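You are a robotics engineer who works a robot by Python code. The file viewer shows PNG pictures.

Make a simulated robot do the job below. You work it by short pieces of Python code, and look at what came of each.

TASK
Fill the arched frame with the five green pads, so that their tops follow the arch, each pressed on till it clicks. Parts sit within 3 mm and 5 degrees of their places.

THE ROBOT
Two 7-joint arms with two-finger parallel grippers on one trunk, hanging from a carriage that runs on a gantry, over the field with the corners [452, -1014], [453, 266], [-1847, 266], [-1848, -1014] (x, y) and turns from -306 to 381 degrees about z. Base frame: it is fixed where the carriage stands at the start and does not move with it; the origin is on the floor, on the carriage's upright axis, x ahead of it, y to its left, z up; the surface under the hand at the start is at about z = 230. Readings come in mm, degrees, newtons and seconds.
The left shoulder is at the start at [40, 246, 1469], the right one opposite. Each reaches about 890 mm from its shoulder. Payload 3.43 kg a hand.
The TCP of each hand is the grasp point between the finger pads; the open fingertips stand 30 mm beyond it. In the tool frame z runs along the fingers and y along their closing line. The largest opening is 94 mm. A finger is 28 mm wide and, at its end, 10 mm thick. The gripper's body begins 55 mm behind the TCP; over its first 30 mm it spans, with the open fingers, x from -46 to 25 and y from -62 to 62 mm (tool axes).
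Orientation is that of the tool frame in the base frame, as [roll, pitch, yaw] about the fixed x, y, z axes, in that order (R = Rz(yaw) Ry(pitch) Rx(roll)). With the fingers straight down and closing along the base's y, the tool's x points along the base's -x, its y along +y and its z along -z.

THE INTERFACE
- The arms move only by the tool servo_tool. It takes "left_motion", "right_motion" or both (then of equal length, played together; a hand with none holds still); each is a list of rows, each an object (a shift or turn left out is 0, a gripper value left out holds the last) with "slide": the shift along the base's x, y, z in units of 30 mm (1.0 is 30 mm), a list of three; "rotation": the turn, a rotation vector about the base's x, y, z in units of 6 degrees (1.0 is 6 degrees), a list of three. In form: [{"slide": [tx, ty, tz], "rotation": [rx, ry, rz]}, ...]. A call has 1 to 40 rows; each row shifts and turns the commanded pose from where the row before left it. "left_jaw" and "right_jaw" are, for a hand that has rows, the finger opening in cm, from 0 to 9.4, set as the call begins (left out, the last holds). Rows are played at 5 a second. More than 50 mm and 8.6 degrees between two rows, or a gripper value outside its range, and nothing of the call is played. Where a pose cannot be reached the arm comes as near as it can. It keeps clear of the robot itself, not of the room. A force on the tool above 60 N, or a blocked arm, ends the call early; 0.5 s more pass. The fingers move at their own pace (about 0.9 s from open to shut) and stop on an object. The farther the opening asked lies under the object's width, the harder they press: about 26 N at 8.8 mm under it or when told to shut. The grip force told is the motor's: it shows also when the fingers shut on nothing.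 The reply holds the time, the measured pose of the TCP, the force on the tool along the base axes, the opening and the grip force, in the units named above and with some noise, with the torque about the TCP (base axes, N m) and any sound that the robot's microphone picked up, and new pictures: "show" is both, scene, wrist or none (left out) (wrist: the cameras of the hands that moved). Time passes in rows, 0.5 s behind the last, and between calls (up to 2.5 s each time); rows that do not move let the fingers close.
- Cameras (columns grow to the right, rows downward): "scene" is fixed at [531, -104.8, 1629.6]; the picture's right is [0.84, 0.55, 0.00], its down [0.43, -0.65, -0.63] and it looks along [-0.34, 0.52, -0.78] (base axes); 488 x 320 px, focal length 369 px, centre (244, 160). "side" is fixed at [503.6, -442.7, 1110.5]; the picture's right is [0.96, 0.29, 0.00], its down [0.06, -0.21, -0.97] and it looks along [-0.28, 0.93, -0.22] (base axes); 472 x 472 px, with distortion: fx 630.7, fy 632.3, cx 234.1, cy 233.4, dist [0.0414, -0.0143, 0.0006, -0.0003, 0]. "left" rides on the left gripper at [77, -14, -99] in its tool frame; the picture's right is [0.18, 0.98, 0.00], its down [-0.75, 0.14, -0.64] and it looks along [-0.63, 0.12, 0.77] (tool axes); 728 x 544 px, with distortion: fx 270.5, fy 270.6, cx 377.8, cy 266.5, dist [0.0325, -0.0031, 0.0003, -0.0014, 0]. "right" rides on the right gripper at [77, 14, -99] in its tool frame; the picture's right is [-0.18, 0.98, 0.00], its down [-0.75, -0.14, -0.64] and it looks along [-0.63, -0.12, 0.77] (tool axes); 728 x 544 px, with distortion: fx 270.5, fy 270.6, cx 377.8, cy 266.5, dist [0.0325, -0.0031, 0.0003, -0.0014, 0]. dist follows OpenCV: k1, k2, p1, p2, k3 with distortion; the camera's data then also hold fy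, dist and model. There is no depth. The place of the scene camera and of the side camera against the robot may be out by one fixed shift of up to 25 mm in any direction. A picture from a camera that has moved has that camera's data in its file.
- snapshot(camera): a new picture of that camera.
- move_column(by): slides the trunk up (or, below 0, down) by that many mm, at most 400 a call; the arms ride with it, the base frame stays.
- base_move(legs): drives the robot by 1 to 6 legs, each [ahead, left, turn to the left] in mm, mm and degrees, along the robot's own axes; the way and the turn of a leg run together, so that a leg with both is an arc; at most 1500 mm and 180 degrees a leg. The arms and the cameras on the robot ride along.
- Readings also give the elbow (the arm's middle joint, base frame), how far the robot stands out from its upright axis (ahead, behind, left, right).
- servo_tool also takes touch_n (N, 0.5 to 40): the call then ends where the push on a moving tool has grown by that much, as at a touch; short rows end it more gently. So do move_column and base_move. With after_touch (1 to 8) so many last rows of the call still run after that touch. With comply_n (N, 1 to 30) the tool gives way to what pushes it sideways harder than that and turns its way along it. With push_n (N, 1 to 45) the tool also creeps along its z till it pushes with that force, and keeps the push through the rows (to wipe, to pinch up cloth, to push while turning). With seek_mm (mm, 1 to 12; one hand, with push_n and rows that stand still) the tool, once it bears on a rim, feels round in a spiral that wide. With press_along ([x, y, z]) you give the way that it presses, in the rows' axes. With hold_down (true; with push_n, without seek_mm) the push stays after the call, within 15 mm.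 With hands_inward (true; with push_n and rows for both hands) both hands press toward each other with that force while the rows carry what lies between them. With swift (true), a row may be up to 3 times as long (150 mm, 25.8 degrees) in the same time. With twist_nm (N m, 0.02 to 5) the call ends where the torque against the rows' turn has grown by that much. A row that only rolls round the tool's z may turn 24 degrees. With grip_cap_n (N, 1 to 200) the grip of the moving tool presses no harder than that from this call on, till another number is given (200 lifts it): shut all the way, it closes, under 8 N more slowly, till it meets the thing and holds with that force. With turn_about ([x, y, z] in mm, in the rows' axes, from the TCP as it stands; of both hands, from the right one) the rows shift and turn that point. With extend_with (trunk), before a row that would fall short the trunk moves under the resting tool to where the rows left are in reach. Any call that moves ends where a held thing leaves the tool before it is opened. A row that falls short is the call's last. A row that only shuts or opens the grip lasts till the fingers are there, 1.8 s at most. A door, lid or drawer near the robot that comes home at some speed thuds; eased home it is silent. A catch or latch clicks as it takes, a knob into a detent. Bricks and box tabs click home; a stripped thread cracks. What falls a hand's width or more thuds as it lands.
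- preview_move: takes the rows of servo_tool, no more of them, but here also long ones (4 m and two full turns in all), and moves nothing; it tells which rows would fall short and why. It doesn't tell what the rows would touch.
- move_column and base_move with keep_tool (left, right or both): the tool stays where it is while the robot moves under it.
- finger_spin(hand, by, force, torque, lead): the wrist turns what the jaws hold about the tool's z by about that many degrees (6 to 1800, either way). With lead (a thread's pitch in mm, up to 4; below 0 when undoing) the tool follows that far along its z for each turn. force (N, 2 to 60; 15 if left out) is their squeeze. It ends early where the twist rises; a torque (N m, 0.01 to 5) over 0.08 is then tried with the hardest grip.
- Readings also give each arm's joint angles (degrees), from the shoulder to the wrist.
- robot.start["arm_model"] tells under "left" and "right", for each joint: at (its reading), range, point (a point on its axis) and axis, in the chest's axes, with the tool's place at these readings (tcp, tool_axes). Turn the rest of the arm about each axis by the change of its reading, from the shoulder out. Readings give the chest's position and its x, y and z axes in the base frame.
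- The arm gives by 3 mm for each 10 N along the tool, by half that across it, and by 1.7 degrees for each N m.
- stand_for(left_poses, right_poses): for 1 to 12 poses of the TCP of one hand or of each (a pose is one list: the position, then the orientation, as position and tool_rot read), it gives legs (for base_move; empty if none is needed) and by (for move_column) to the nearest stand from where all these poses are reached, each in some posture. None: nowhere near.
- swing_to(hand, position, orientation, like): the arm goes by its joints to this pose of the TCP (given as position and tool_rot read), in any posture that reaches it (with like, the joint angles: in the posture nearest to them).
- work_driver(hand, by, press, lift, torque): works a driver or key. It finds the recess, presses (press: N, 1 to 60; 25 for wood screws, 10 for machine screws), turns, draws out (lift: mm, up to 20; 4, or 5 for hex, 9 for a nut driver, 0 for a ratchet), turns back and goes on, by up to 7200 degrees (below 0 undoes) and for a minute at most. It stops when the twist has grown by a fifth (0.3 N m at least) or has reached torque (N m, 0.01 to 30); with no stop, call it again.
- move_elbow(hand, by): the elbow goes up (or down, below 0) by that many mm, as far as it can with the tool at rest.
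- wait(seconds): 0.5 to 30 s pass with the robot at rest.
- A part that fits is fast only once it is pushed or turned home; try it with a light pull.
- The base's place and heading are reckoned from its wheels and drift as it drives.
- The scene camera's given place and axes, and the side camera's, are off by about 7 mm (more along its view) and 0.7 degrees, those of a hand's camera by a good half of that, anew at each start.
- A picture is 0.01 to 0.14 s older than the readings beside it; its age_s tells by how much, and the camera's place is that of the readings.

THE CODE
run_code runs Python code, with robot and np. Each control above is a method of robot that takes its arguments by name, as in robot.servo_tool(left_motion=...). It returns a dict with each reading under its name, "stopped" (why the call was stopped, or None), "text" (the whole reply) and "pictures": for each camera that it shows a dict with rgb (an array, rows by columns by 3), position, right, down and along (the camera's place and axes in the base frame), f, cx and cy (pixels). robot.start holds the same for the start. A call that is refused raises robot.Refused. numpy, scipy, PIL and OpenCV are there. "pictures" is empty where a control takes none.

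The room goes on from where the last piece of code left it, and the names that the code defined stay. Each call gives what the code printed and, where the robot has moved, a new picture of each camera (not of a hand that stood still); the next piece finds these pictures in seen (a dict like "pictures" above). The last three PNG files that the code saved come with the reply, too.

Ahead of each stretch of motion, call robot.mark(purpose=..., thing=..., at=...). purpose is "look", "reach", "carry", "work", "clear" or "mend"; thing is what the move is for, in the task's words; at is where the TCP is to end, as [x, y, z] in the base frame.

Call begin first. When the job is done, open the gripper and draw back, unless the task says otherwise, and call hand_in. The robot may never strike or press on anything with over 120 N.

Request:
begin()

```text
The code runs in /workdir/runs/start0.
time: 0.0
left_position: [324.5, 477.9, 1012.4]
left_tool_rot: [-180.0, 0.0, 180.0]
left_ft_force: [0.2, 0.0, 0.0]
left_moment: [-0.02, 0.03, 0.03]
left_opening: 93.8
left_gripper_force: 0.0
left_joint angles: [-1.9, -3.0, 40.7, 110.0, -3.7, -106.7, -37.2]
left_elbow: [56.3, 248.5, 1128.0]
right_position: [533.3, 1.0, 1045.5]
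right_tool_rot: [180.0, 0.0, -180.0]
right_ft_force: [-0.5, -0.1, 0.6]
right_moment: [0.0, -0.01, 0.0]
right_opening: 94.1
right_gripper_force: 0.1
right_joint angles: [26.5, -13.2, -21.2, 73.0, -7.7, -102.4, 32.3]
right_elbow: [208.8, -156.6, 1188.3]
trunk travel left (down, up): [-622.0, 159.0]
robot x, y, heading: [0.7, -0.5, 0.1]
stands out: [588.0, 94.0, 540.0, 315.0]
chest position: [-0.4, 0.6, 1468.6]
chest axes: [[1.0, 0.0, 0.0], [0.0, 1.0, 0.0], [0.0, 0.0, 1.0]]
at 0 s; pictures: scene, right, left, side
```

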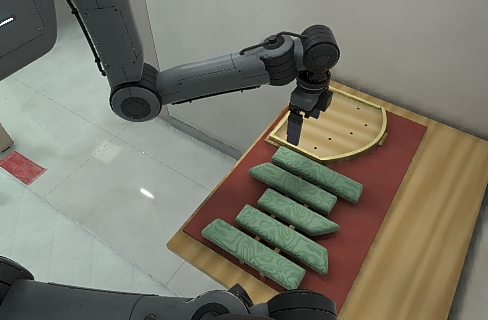

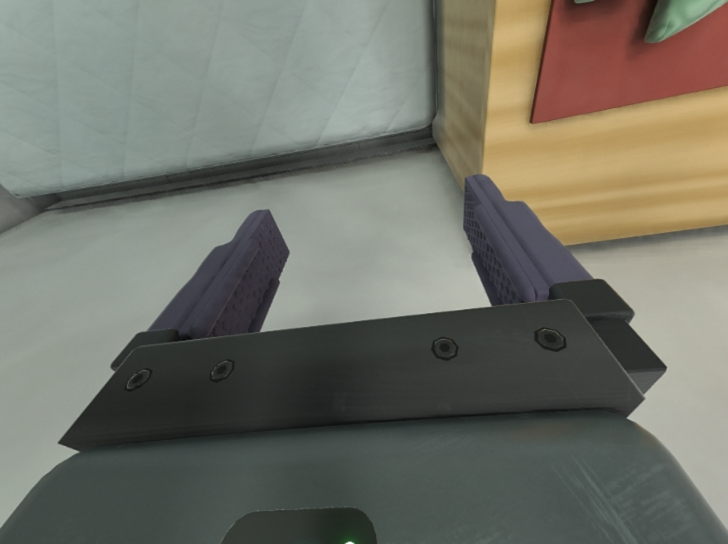

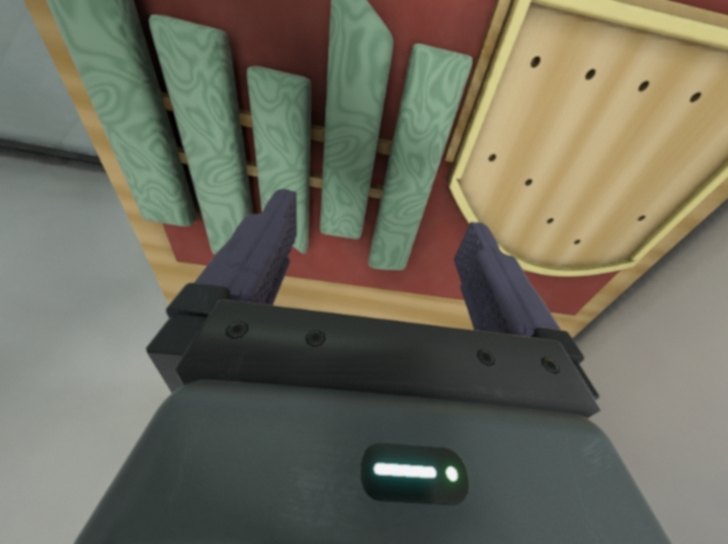

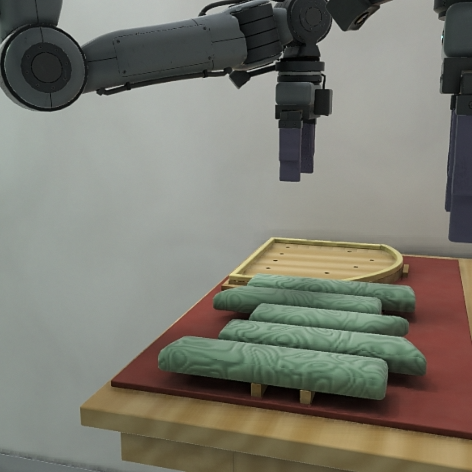

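```python
import cv2, os
from PIL import Image
print(os.getcwd(), os.listdir('.'))
S=robot.start
print(S.keys())
for k,p in S['pictures'].items():
    print(k,{a:(b if a!='rgb' else b.shape) for a,b in p.items()})
print(S['arm_model'])
def save(img,name,scale=1,box=None):
    if box is not None:
        x0,y0,x1,y1=box; img=img[y0:y1,x0:x1]
    if scale!=1: img=cv2.resize(img,None,fx=scale,fy=scale,interpolation=cv2.INTER_CUBIC)
    Image.fromarray(img).save(name)
P0=S['pictures']
save(P0['scene']['rgb'],'a.png',5,(160,70,440,320))
save(P0['side']['rgb'],'b.png',4,(100,220,472,440))
save(P0['left']['rgb'],'c.png',2,(0,0,728,340))
```

```text
/workdir/runs/start0 ['now.json', '.link', '.new', '.mark', '.shown', 'printed.txt', 'pics']
dict_keys(['stopped', 'text', 'time', 'left_position', 'left_tool_rot', 'left_ft_force', 'left_moment', 'left_opening', 'left_gripper_force', 'left_joint angles', 'left_elbow', 'right_position', 'right_tool_rot', 'right_ft_force', 'right_moment', 'right_opening', 'right_gripper_force', 'right_joint angles', 'right_elbow', 'trunk travel left (down, up)', 'robot x, y, heading', 'stands out', 'chest position', 'chest axes', 'pictures', 'arm_model'])
scene {'position': array([ 531. , -104.8, 1629.6]), 'right': array([0.8361, 0.5486, 0.    ]), 'down': array([ 0.4272, -0.6511, -0.6273]), 'along': array([-0.3442,  0.5245, -0.7788]), 'f': 369.3, 'cx': 244.0, 'cy': 160.0, 'age_s': 0.107, 'rgb': (320, 488, 3)}
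right {'position': array([ 456.9,   15.7, 1145.5]), 'right': array([1.853e-01, 9.827e-01, 5.000e-04]), 'down': array([ 0.7537, -0.1425,  0.6416]), 'along': array([ 0.6306, -0.1185, -0.767 ]), 'f': 270.5, 'cx': 377.8, 'cy': 266.5, 'fy': 270.6, 'dist': array([ 0.0325, -0.0031,  0.0003, -0.0014,  0.    ]), 'model': 'radial', 'age_s': 0.102, 'rgb': (544, 728, 3)}
left {'position': array([ 245.6,  463.7, 1112.7]), 'right': array([-1.861e-01,  9.825e-01,  3.000e-04]), 'down': array([0.7543, 0.1427, 0.6408]), 'along': array([ 0.6296,  0.1195, -0.7677]), 'f': 270.5, 'cx': 377.8, 'cy': 266.5, 'fy': 270.6, 'dist': array([ 0.0325, -0.0031,  0.0003, -0.0014,  0.    ]), 'model': 'radial', 'age_s': 0.105, 'rgb': (544, 728, 3)}
side {'position': array([ 503.6, -442.7, 1110.5]), 'right': array([0.958 , 0.2867, 0.    ]), 'down': array([ 0.0638, -0.2133, -0.9749]), 'along': array([-0.2795,  0.934 , -0.2227]), 'f': 630.7, 'cx': 234.1, 'cy': 233.4, 'fy': 632.3, 'dist': array([ 0.0414, -0.0143,  0.0006, -0.0003,  0.    ]), 'model': 'radial', 'age_s': 0.119, 'rgb': (472, 472, 3)}
{'left': {'at': [-1.87, -3.0, 40.68, 110.03, -3.71, -106.69, -37.21], 'range': [[-66.0, 170.0], [-23.0, 147.0], [-147.0, 147.0], [2.0, 144.0], [-84.0, 84.0], [-115.0, 115.0], [-172.0, 172.0]], 'point': [[40.0, 173.2, 0.0], [40.0, 246.2, 0.0], [36.7, 240.9, -101.4], [52.6, 248.8, -340.0], [264.2, 432.4, -288.8], [323.8, 477.7, -266.4], [323.8, 477.7, -321.4]], 'axis': [[0.0, -1.0, 0.0], [0.9995, 0.0, -0.0326], [0.0326, 0.0523, 0.9981], [0.6528, -0.7573, 0.0184], [-0.2286, -0.1738, 0.9579], [0.6048, -0.7964, -0.0002], [0.0001, -0.0001, 1.0]], 'slides': [False, False, False, False, False, False, False], 'tcp': [323.8, 477.7, -456.4], 'tool_axes': [[-1.0, 0.0, 0.0001], [0.0, 1.0, 0.0001], [-0.0001, 0.0001, -1.0]]}, 'right':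 {'at': [26.51, -13.2, -21.17, 72.95, -7.72, -102.43, 32.29], 'range': [[-66.0, 170.0], [-23.0, 147.0], [-147.0, 147.0], [2.0, 144.0], [-84.0, 84.0], [-115.0, 115.0], [-172.0, 172.0]], 'point': [[40.0, -173.2, 0.0], [40.0, -246.2, 0.0], [84.2, -223.0, -88.5], [212.2, -157.8, -279.8], [469.8, -40.1, -250.0], [534.3, 0.7, -233.2], [534.3, 0.7, -288.2]], 'axis': [[0.0, -1.0, 0.0], [-0.8948, 0.0, -0.4464], [0.4346, 0.2284, -0.8712], [0.4182, -0.9079, -0.0294], [0.1817, 0.1153, -0.9766], [0.534, -0.8455, -0.0005], [-0.0003, 0.0004, -1.0]], 'slides': [False, False, False, False, False, False, False], 'tcp': [534.3, 0.7, -423.2], 'tool_axes': [[-1.0, 0.0002, 0.0003], [0.0002, 1.0, 0.0004], [-0.0003, 0.0004, -1.0]]}}
at 0 s; pictures: a.png, b.png, c.png
```

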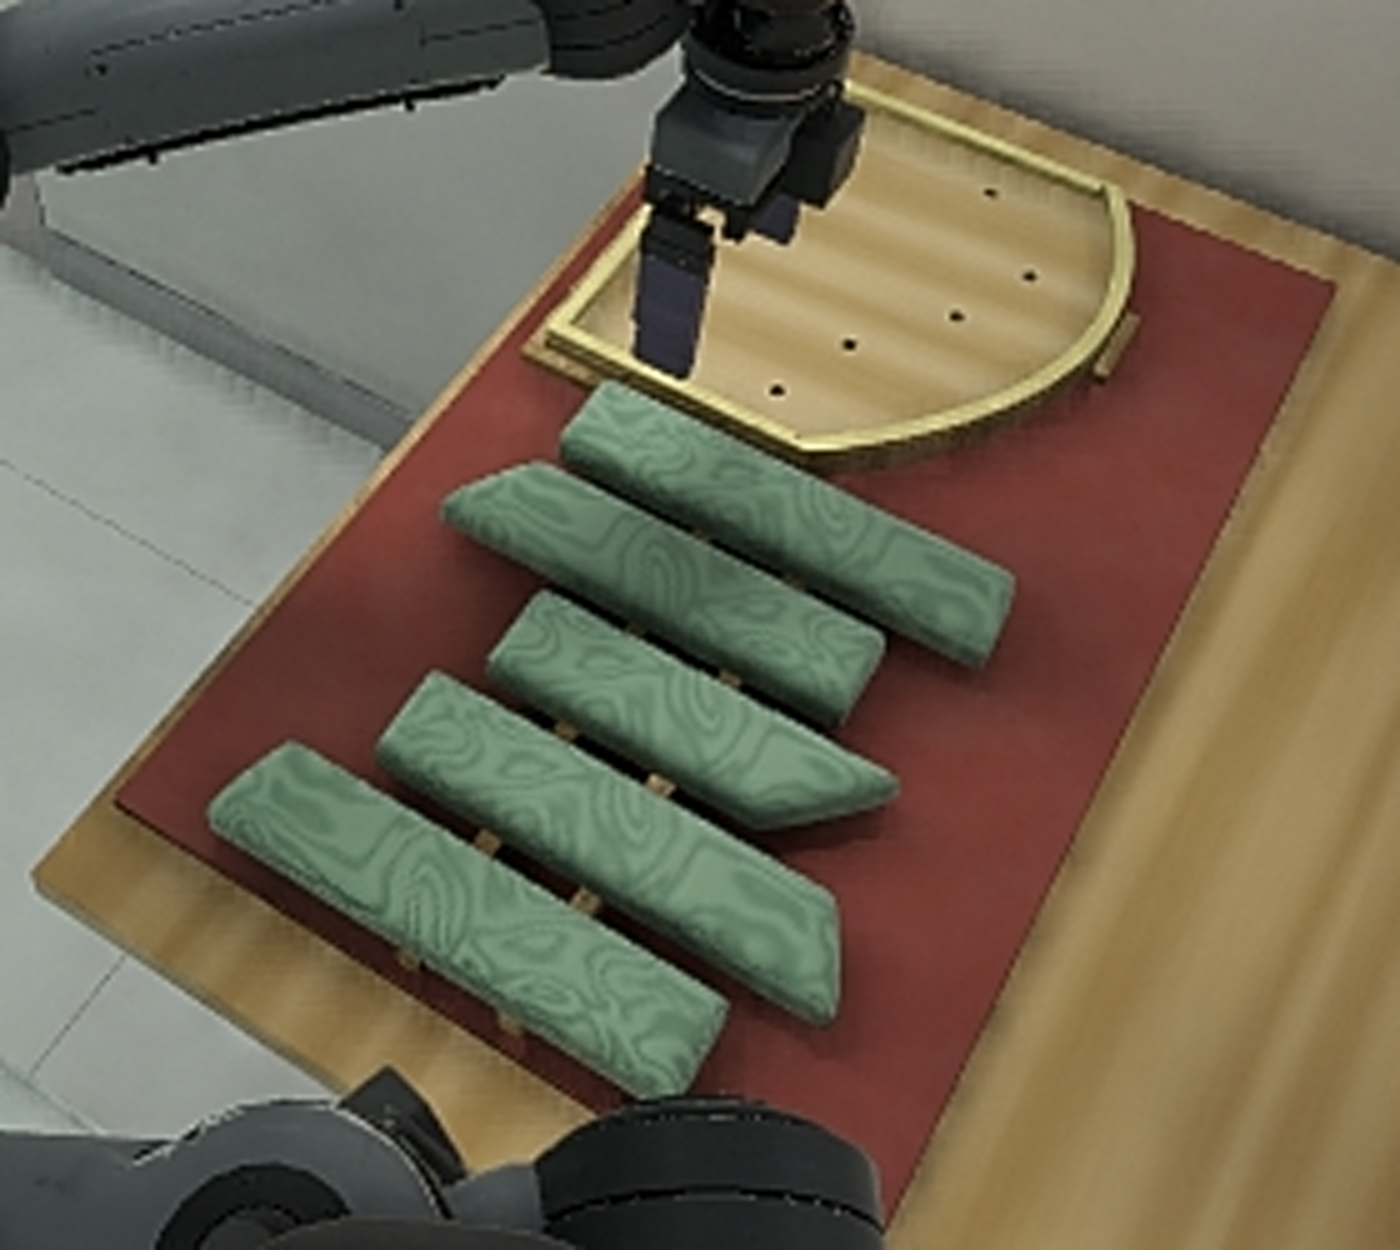

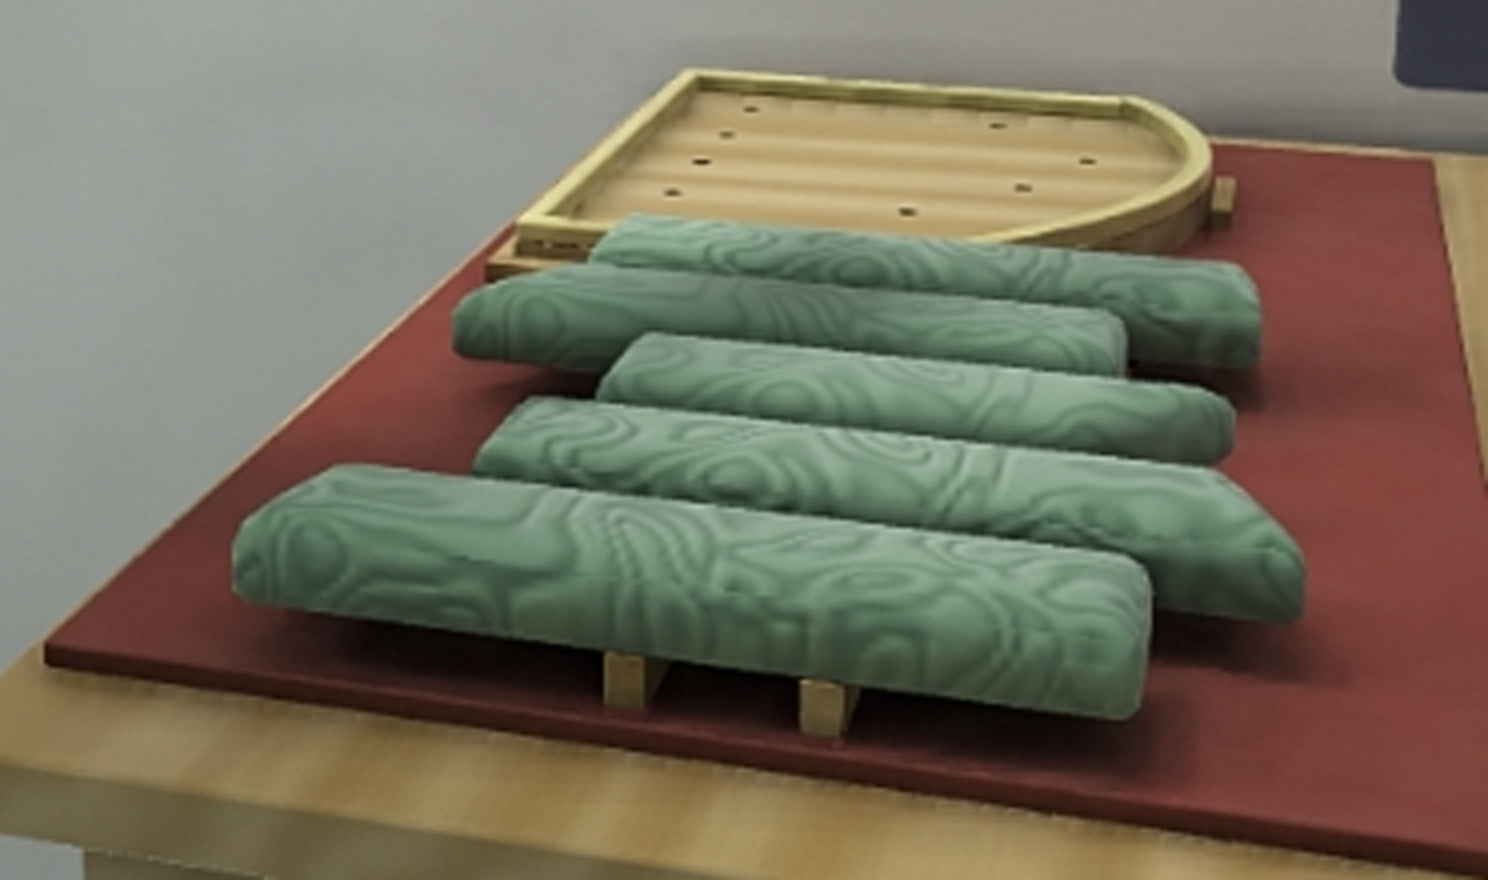

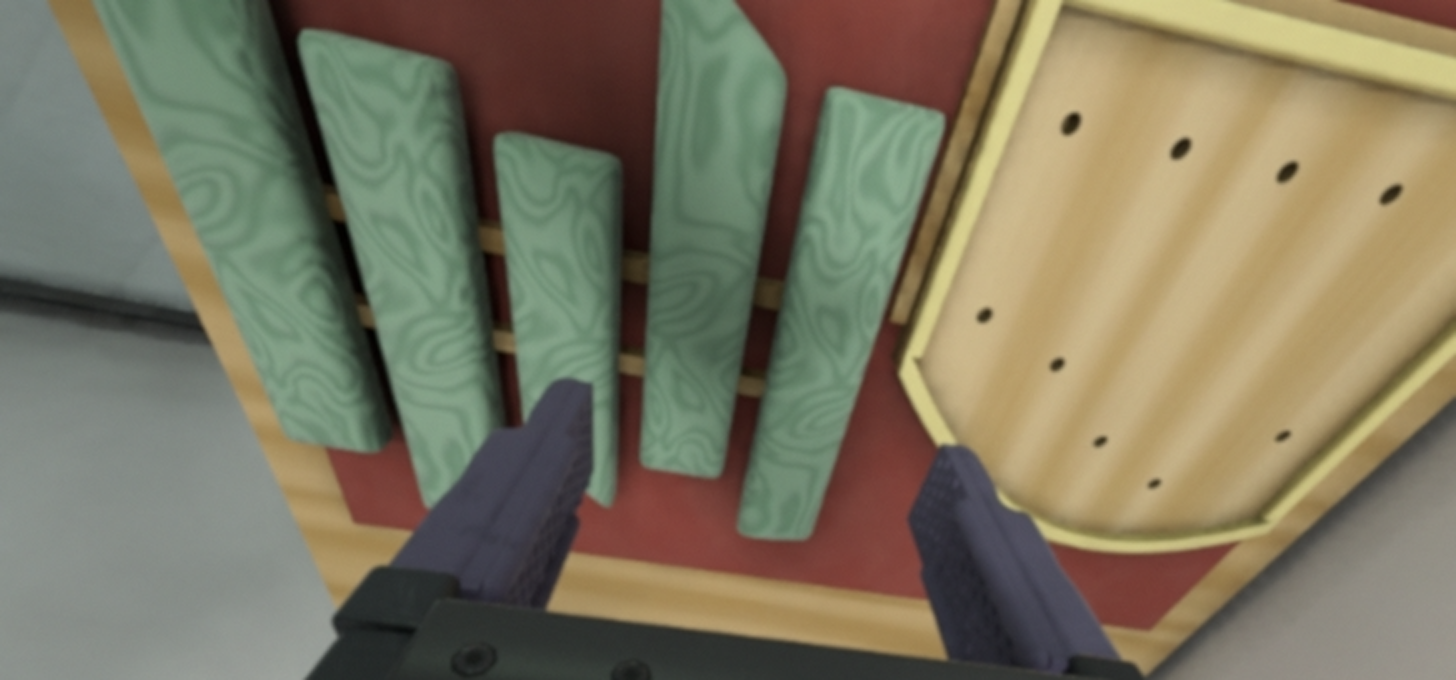

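```python
from scipy.spatial.transform import Rotation as Rot
from scipy.optimize import least_squares
import time
def snap(cam,n=6):
    ims=[];ps=[]
    for i in range(n):
        r=robot.snapshot(camera=cam); p=r['pictures'][cam]; ims.append(p['rgb'].astype(np.float32)); ps.append(p)
    p=dict(ps[-1]); p['rgb']=np.clip(np.mean(ims,0)+.5,0,255).astype(np.uint8); p['flt']=np.mean(ims,0)
    for k in ['position','right','down','along']: p[k]=np.mean([q[k] for q in ps],0)
    p['all']=[{k:q[k] for k in ['position','right','down','along']} for q in ps]
    p['reply']={k:v for k,v in r.items() if k!='pictures'}
    return p
t=time.time()
A={c:snap(c,8) for c in ['scene','side','left','right']}
print(time.time()-t)
print(A['left']['reply']['text'])
print([q['position'] for q in A['left']['all']])
def Kof(p): return np.array([[p['f'],0,p['cx']],[0,p.get('fy',p['f']),p['cy']],[0,0,1.]]), np.array(p.get('dist',np.zeros(5)),float)
def Rof(p):
    R=np.array([p['right'],p['down'],p['along']]); u,s,v=np.linalg.svd(R); return u@v
def proj(p,X):
    X=np.atleast_2d(np.array(X,float)); K,d=Kof(p); Y=(X-p['position'])@Rof(p).T
    x=Y[:,0]/Y[:,2]; y=Y[:,1]/Y[:,2]; r2=x*x+y*y; rad=1+d[0]*r2+d[1]*r2**2+d[4]*r2**3
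    xd=x*rad+2*d[2]*x*y+d[3]*(r2+2*x*x); yd=y*rad+d[2]*(r2+2*y*y)+2*d[3]*x*y
    return np.c_[K[0,0]*xd+K[0,2],K[1,1]*yd+K[1,2]]
def ray(p,uv):
    uv=np.atleast_2d(np.array(uv,float)); K,d=Kof(p)
    n=cv2.undistortPointsIter(uv.reshape(-1,1,2),K,d,None,None,(3,50,1e-10)).reshape(-1,2) if hasattr(cv2,'undistortPointsIter') else cv2.undistortPoints(uv.reshape(-1,1,2),K,d).reshape(-1,2)
    D=np.c_[n,np.ones(len(n))]@Rof(p); return D/np.linalg.norm(D,axis=1)[:,None]
def onz(p,uv,z):
    D=ray(p,uv); return p['position']+D*((z-p['position'][2])/D[:,2])[:,None]
def tri(obs):
    M=np.zeros((3,3));b=np.zeros(3)
    for p,uv in obs:
        d=ray(p,uv)[0]; Q=np.eye(3)-np.outer(d,d); M+=Q; b+=Q@p['position']
    X=np.linalg.solve(M,b); return X,[np.round(proj(p,X)[0]-uv,1) for p,uv in obs]
def blob(p,uv,r=6):
    g=p.get('flt',p['rgb'].astype(np.float32)).mean(2); u,v=int(round(uv[0])),int(round(uv[1]))
    for it in range(2):
        w=g[v-r:v+r+1,u-r:u+r+1]; bg=np.median(np.r_[w[0],w[-1],w[:,0],w[:,-1]])
        d=np.clip(bg-w-0.25*(bg-w.min()),0,None); yy,xx=np.mgrid[-r:r+1,-r:r+1]
        c=np.array([u+(d*xx).sum()/d.sum(),v+(d*yy).sum()/d.sum()]); u,v=int(round(c[0])),int(round(c[1]))
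    return c
Hl={'b0':(535.5,62),'b1':(590,74),'b2':(643.5,86),'b3':(695,97),'t0':(492,157.5),'t1':(528.5,182),'t2':(550,220.5),'t3':(577,241.5),'t4':(641,218)}
Hs={'t0':(777/5+160,390/5+70),'t1':(850/5+160,344/5+70),'t2':(956/5+160,316/5+70),'t3':(1030/5+160,276/5+70),'t4':(990/5+160,192/5+70)}
Hd={'b1':(672,192),'b2':(701,161),'b3':(727,134),'b4':(751,109),'t1':(908,212),'t2':(1022,188),'t3':(1088,161),'t4':(997,125)}
Hd={k:(v[0]/4+100,v[1]/4+220) for k,v in Hd.items()}
Hl={k:blob(A['left'],v,8) for k,v in Hl.items()}
Hs={k:blob(A['scene'],np.array(v)-.4,3) for k,v in Hs.items()}
Hd={k:blob(A['side'],np.array(v)-.4,3) for k,v in Hd.items()}
for k in ['b0','b1','b2','b3','b4','t0','t1','t2','t3','t4']:
    o=[(A[c],H[k]) for c,H in [('left',Hl),('scene',Hs),('side',Hd)] if k in H]
    if len(o)>1: 
        X,e=tri(o); print(k,X.round(1),e)
save(A['scene']['rgb'],'a.png',5,(160,70,440,320))
save(A['side']['rgb'],'b.png',4,(100,220,472,440))
save(A['left']['rgb'],'c.png',2,(0,0,728,340))
```

```text
14.647022724151611
taken
[array([ 245.6,  463.7, 1112.7]), array([ 245.6,  463.7, 1112.7]), array([ 245.6,  463.7, 1112.7]), array([ 245.6,  463.7, 1112.7]), array([ 245.6,  463.7, 1112.7]), array([ 245.6,  463.7, 1112.7]), array([ 245.6,  463.7, 1112.7]), array([ 245.6,  463.7, 1112.7])]
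b1 [235.8 674.2 782.1] [array([ 0.1, -0.3]), array([ 0.1, -0. ])]
b2 [235.9 732.7 782. ] [array([-0.1,  0.2]), array([-0.1,  0. ])]
b3 [235.5 792.1 781. ] [array([-0. ,  0.1]), array([-0.,  0.])]
t0 [318.  601.7 810.5] [array([-1. , -1.6]), array([ 0.6, -0.4])]
t1 [341.2 673.  786.5] [array([ 2.5, -2.6]), array([2.1, 2.3]), array([-2.8, -2.3])]
t2 [386.6 731.9 785.4] [array([ 2.3, -1.7]), array([2.2, 2.4]), array([-3.2, -2.2])]
t3 [411.7 790.5 784.9] [array([ 2.3, -1.4]), array([2.2, 2.3]), array([-3.1, -2. ])]
t4 [361.4 847.8 785.9] [array([ 3.3, -1.5]), array([2.2, 2.3]), array([-3.1, -1.7])]
at 0 s; pictures: a.png, b.png, c.png
```

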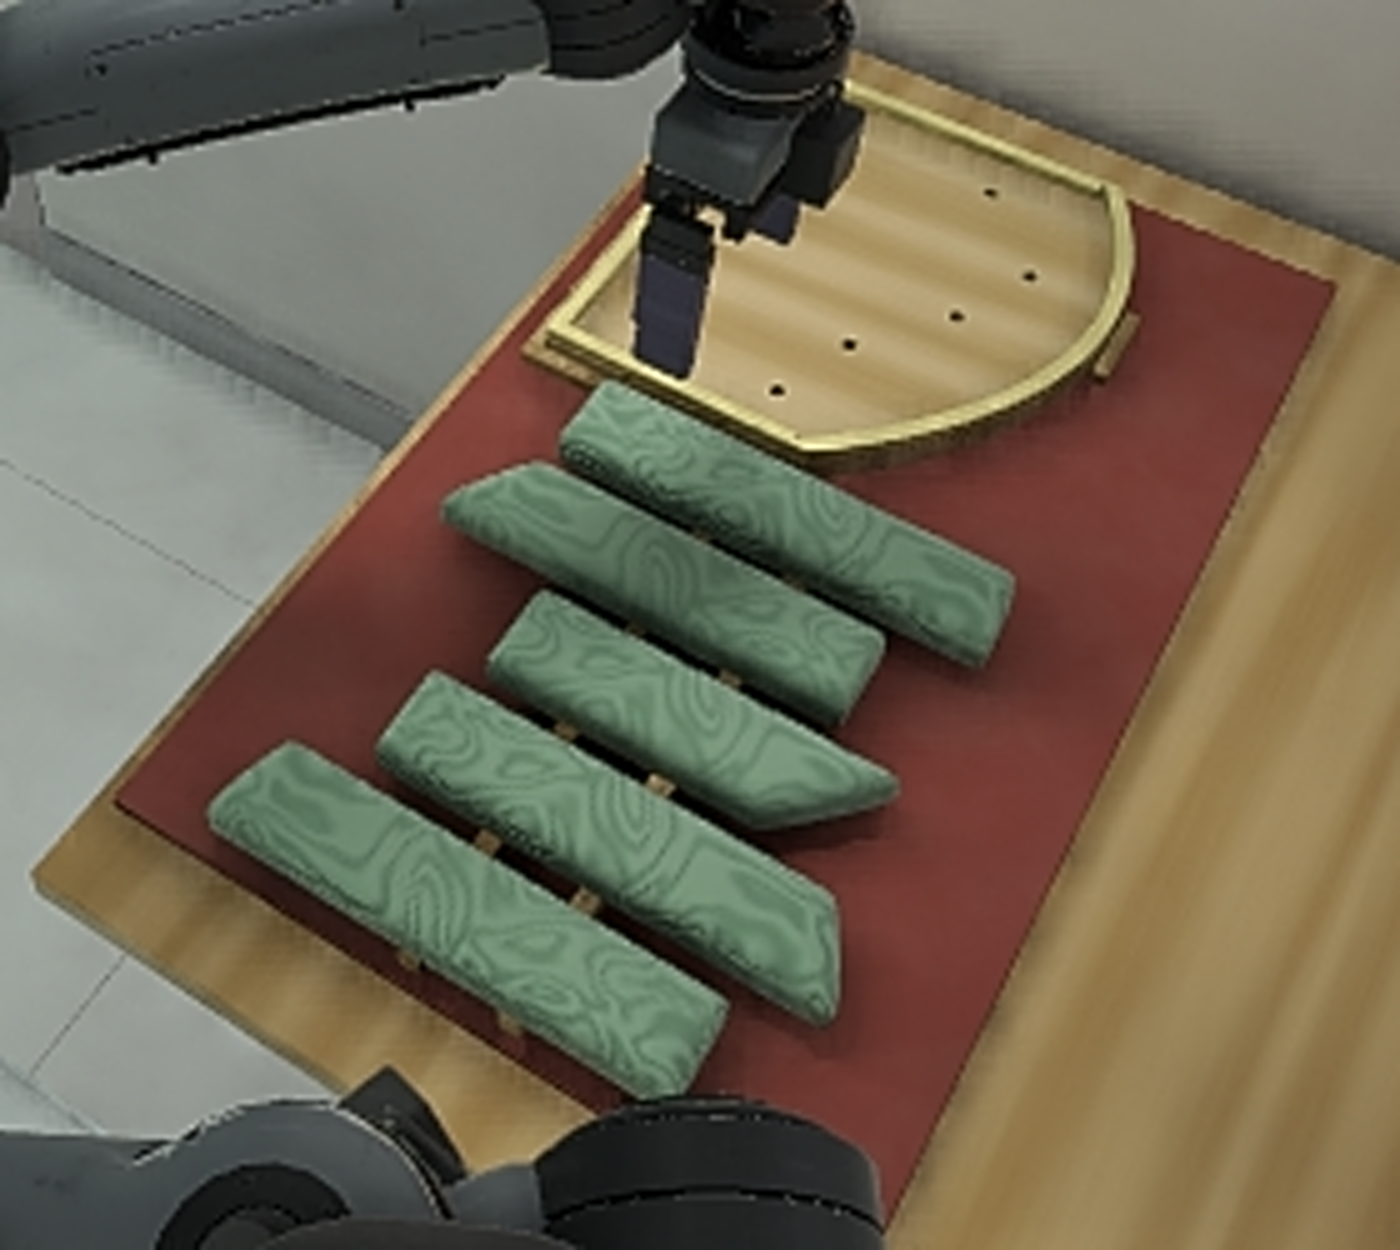

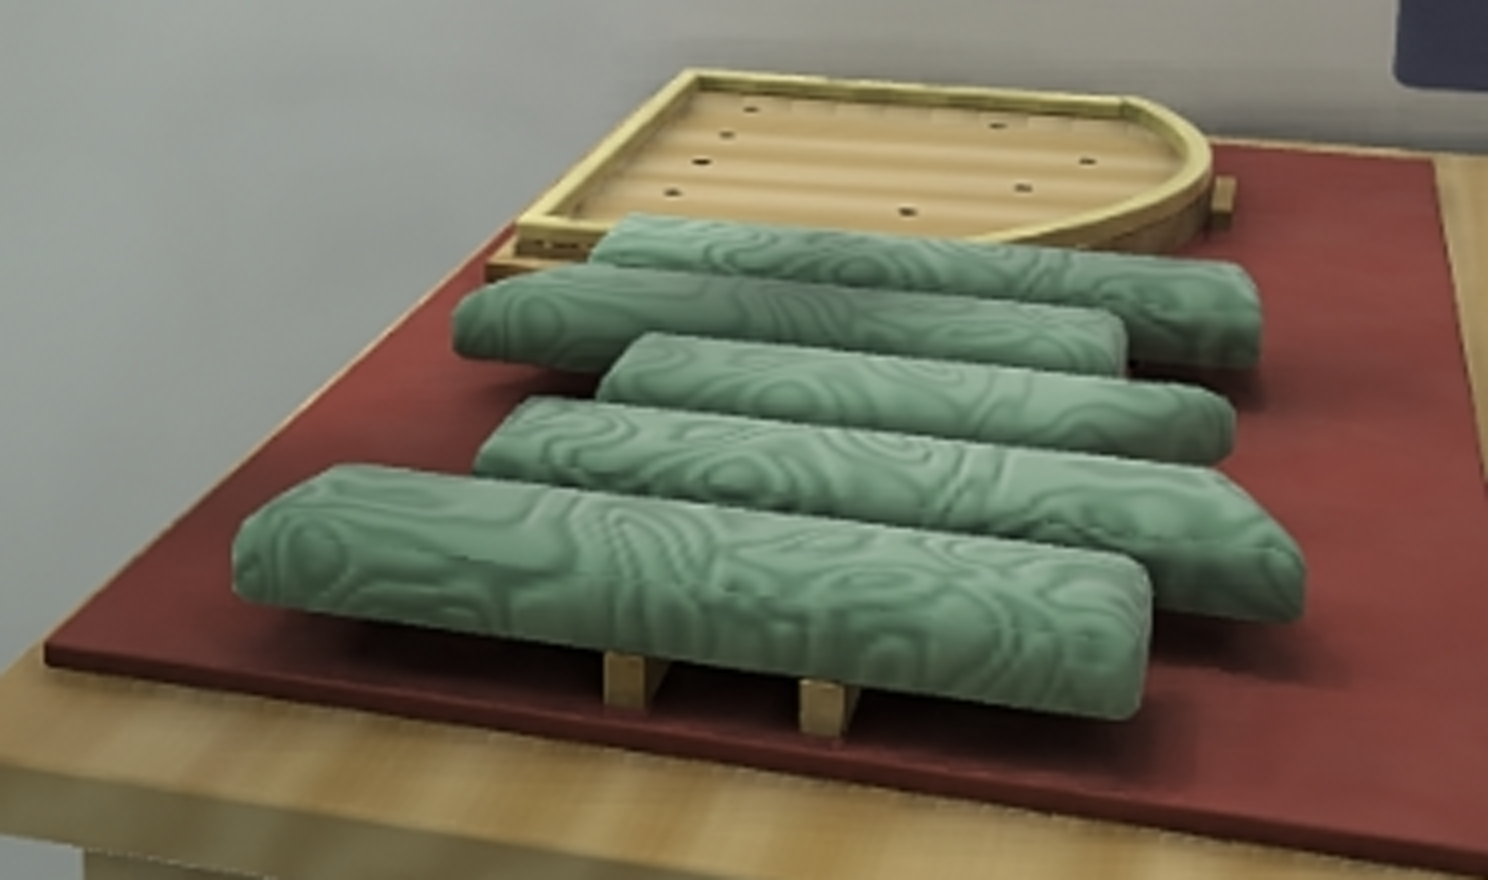

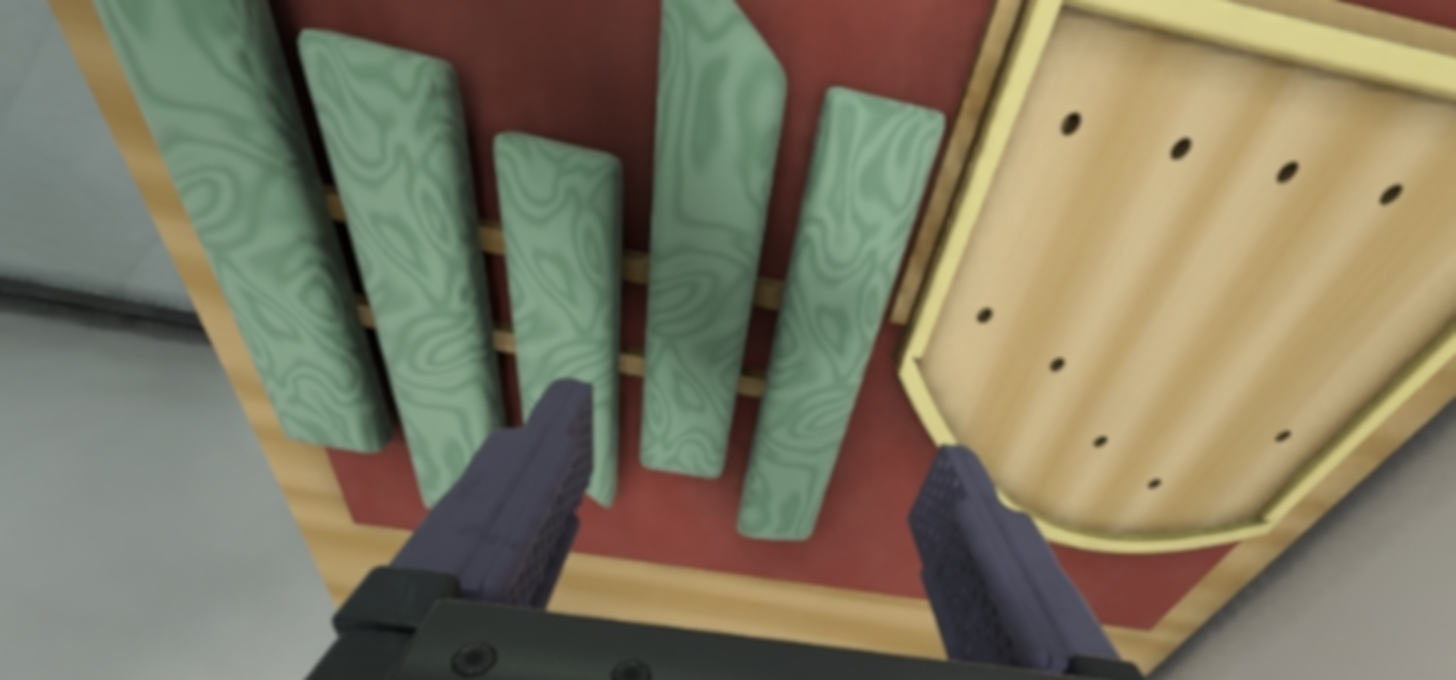

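```python
def ortho(p,z,x0,x1,y0,y1,s=2,grid=50):
    # picture: columns = +y, rows = +x  (seen from above)
    xs=x0+(np.arange(int((x1-x0)*s)))/s; ys=y0+(np.arange(int((y1-y0)*s)))/s
    X,Y=np.meshgrid(xs,ys,indexing='ij'); W=np.c_[X.ravel(),Y.ravel(),np.full(X.size,z)]
    uv=proj(p,W); Z=(W-p['position'])@Rof(p).T; bad=(Z[:,2]<=0)|(np.hypot(Z[:,0],Z[:,1])>2.0*Z[:,2]); uv[bad]=-10
    uv=uv.reshape(X.shape+(2,)).astype(np.float32)
    im=cv2.remap(p['rgb'],uv[...,0],uv[...,1],cv2.INTER_CUBIC).copy()
    if grid:
        ov=im.copy()
        for x in np.arange(np.ceil(x0/grid)*grid,x1,grid):
            r=int(round((x-x0)*s)); cv2.line(ov,(0,r),(im.shape[1],r),(255,255,255),1)
        for y in np.arange(np.ceil(y0/grid)*grid,y1,grid):
            c=int(round((y-y0)*s)); cv2.line(ov,(c,0),(c,im.shape[0]),(255,255,255),1)
        im=cv2.addWeighted(im,.7,ov,.3,0)
        for x in np.arange(np.ceil(x0/grid)*grid,x1,grid): cv2.putText(im,'%d'%x,(0,int((x-x0)*s)),0,.45,(255,255,0),1)
        for y in np.arange(np.ceil(y0/grid)*grid,y1,grid): cv2.putText(im,'%d'%y,(int((y-y0)*s),12),0,.45,(0,255,255),1)
    return im
save(np.vstack([ortho(A['scene'],815,130,500,120,920,2),ortho(A['left'],815,130,500,120,920,2)]),'a.png')
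save(np.vstack([ortho(A['scene'],783,130,520,520,940,2),ortho(A['left'],783,130,520,520,940,2)]),'b.png')
save(A['right']['rgb'],'c.png',4,(470,0,728,250))
```

```text
at 0 s; pictures: a.png, b.png, c.png
```

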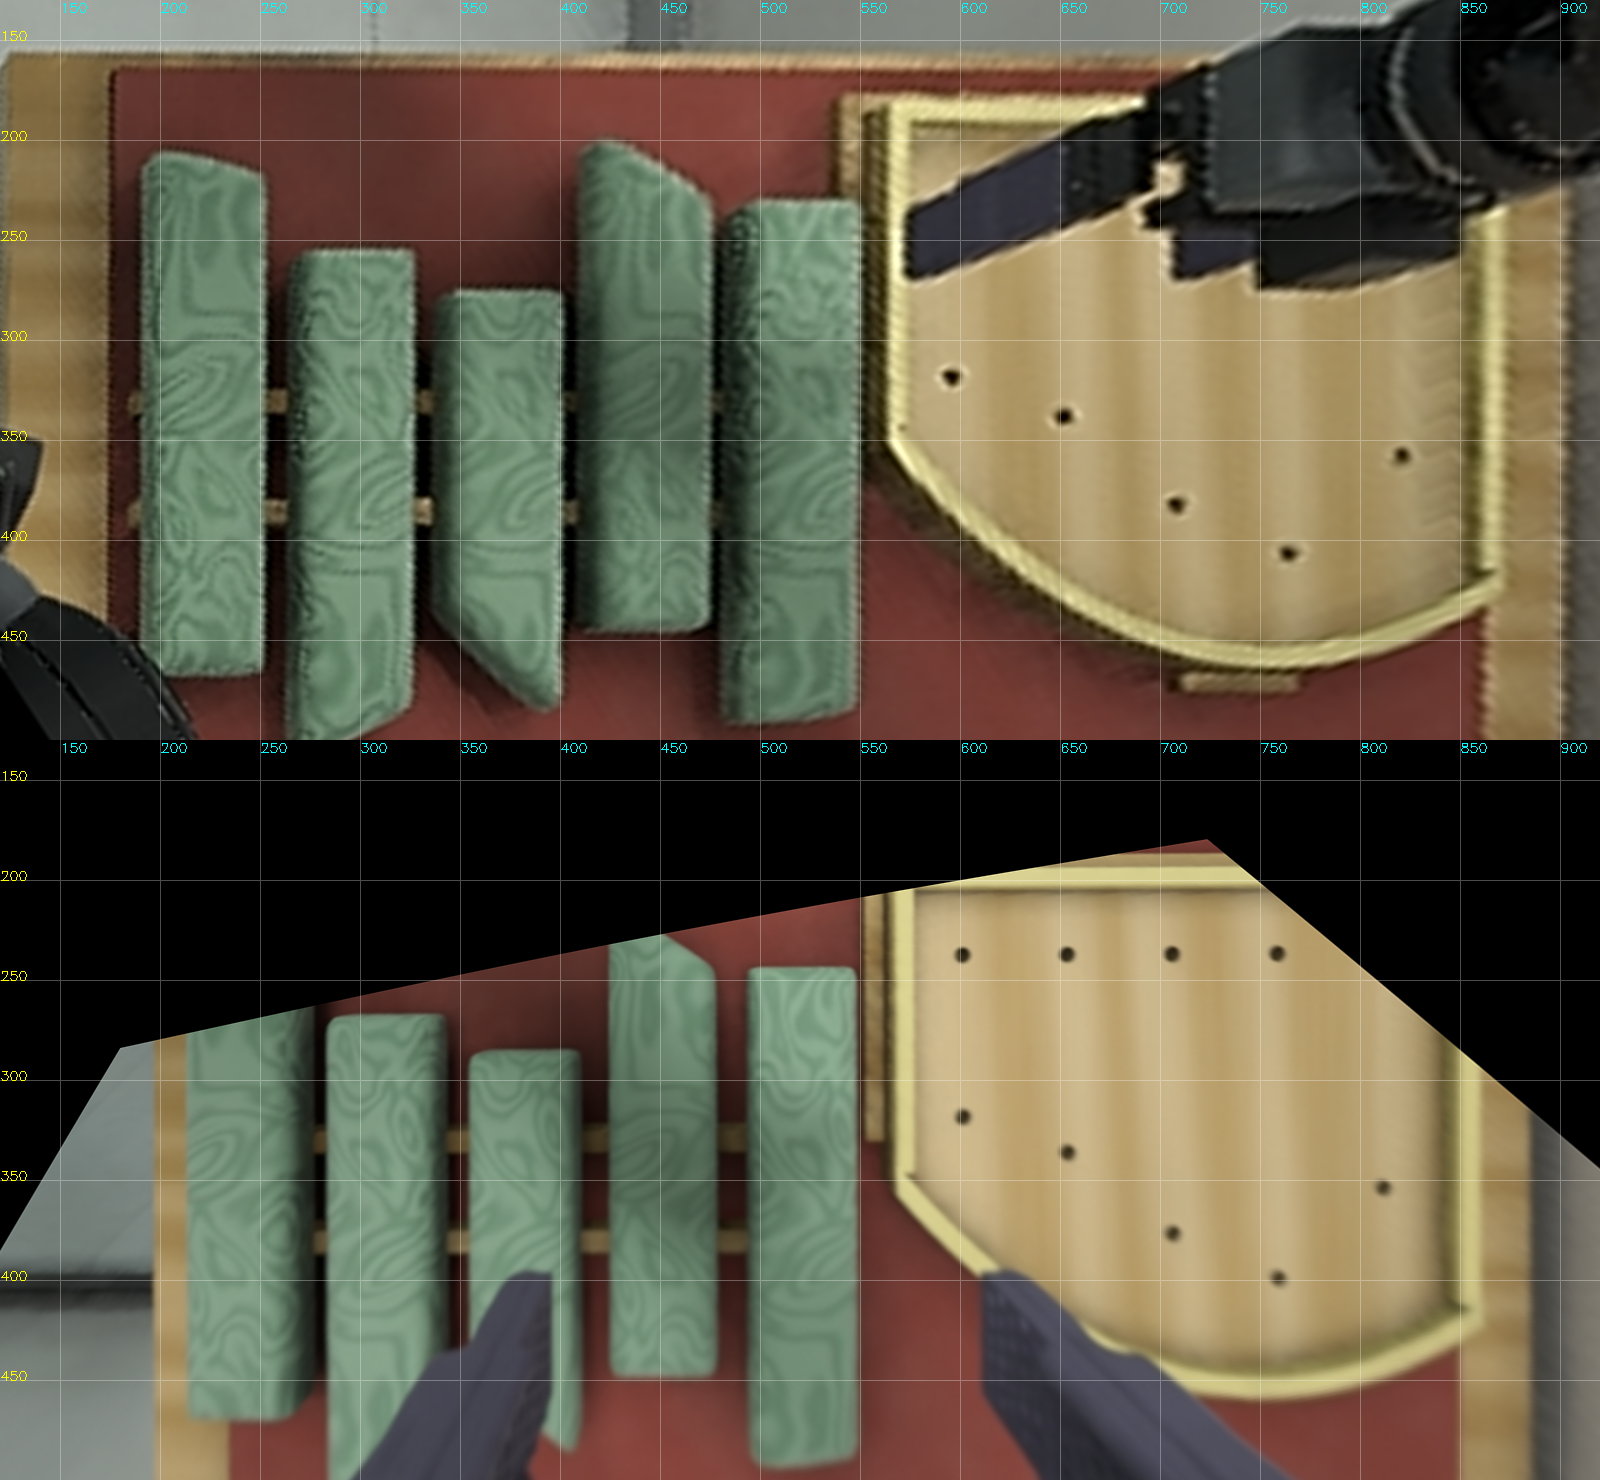

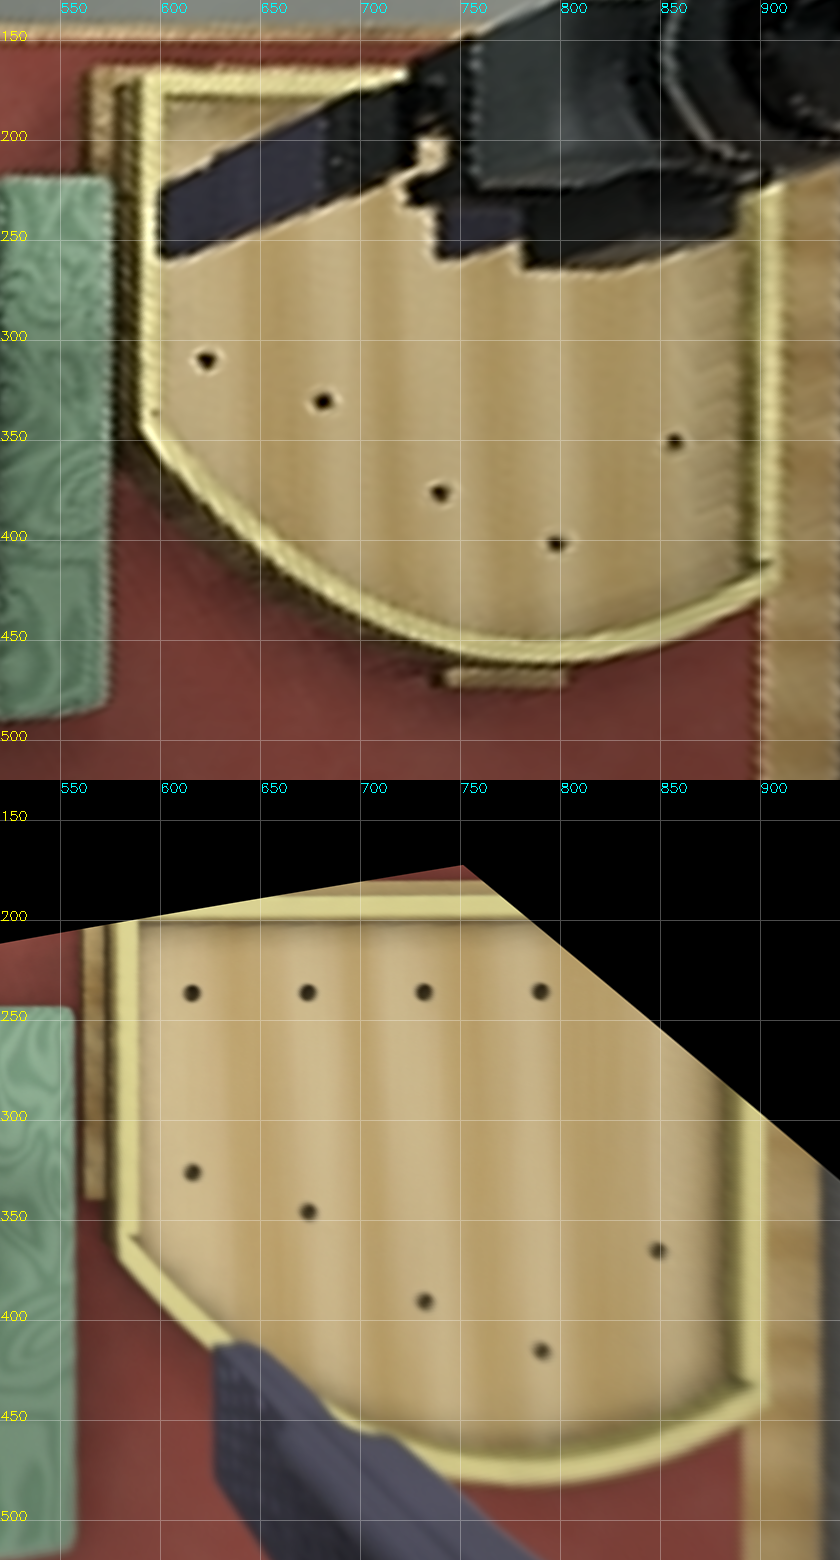

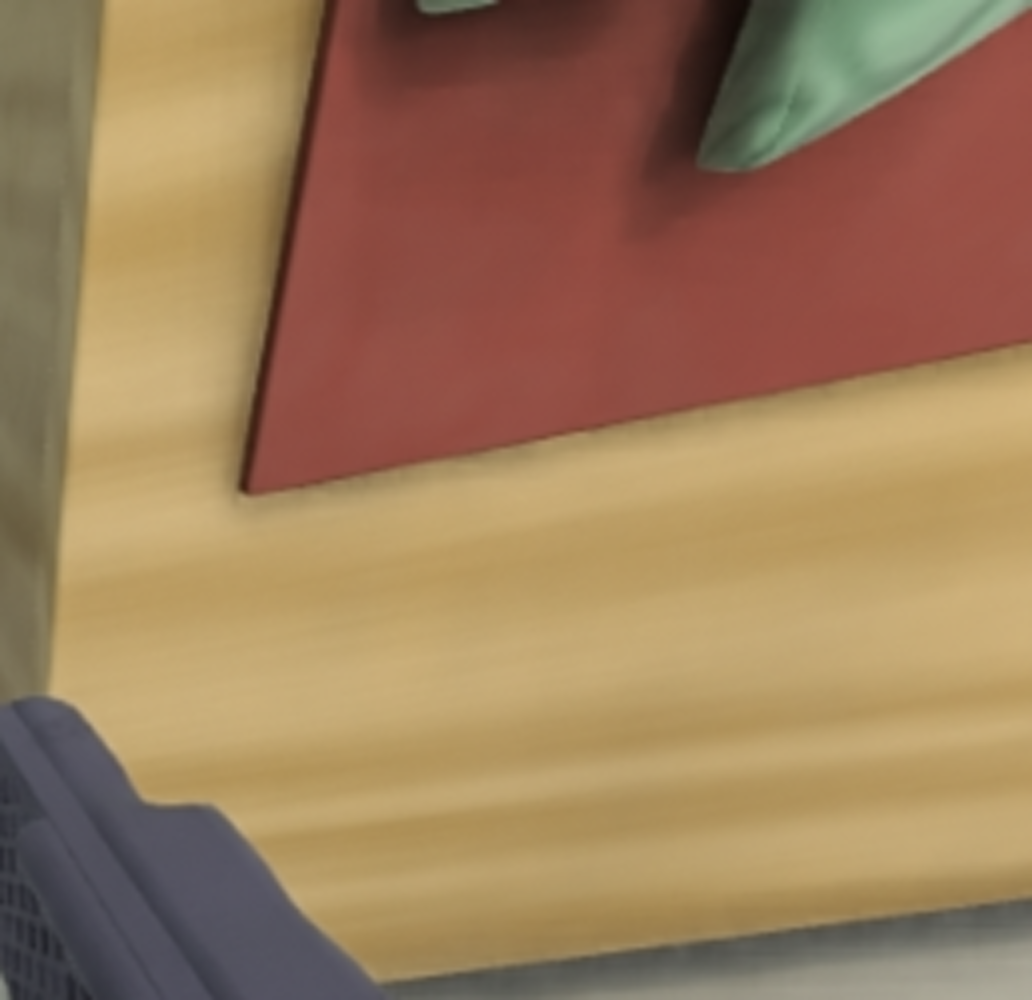

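```python
def gam(im,g=.55): return (255*(im/255.)**g).astype(np.uint8)
save(gam(A['side']['flt'],.6),'a.png',6,(145,320,405,420))
save(np.hstack([gam(A['side']['flt'])[50:250,260:350],gam(A['side']['flt'])[50:250,420:472]]),'b.png',6)
save(gam(A['right']['flt'],.7),'c.png',3,(100,150,680,400))
dn=[180,0,180]; dn2=[180,0,0]
poses=[[335,230,835]+dn2,[385,305,835]+dn,[370,380,835]+dn,[335,450,835]+dn2,[370,522,835]+dn,[285,615,825]+dn,[305,848,825]+dn,[305,848,930]+dn]
print(robot.stand_for(left_poses=poses))
help(robot.base_move)
```

```text
{'stopped': None, 'text': 'legs: [[75.0, 150.0, 0.0]]\nby: -200.0', 'legs': [[75.0, 150.0, 0.0]], 'by': -200.0, 'pictures': {}}
Help on function call in module __main__:

call(**given)
at 0 s; pictures: scene, side, a.png, b.png, c.png
```

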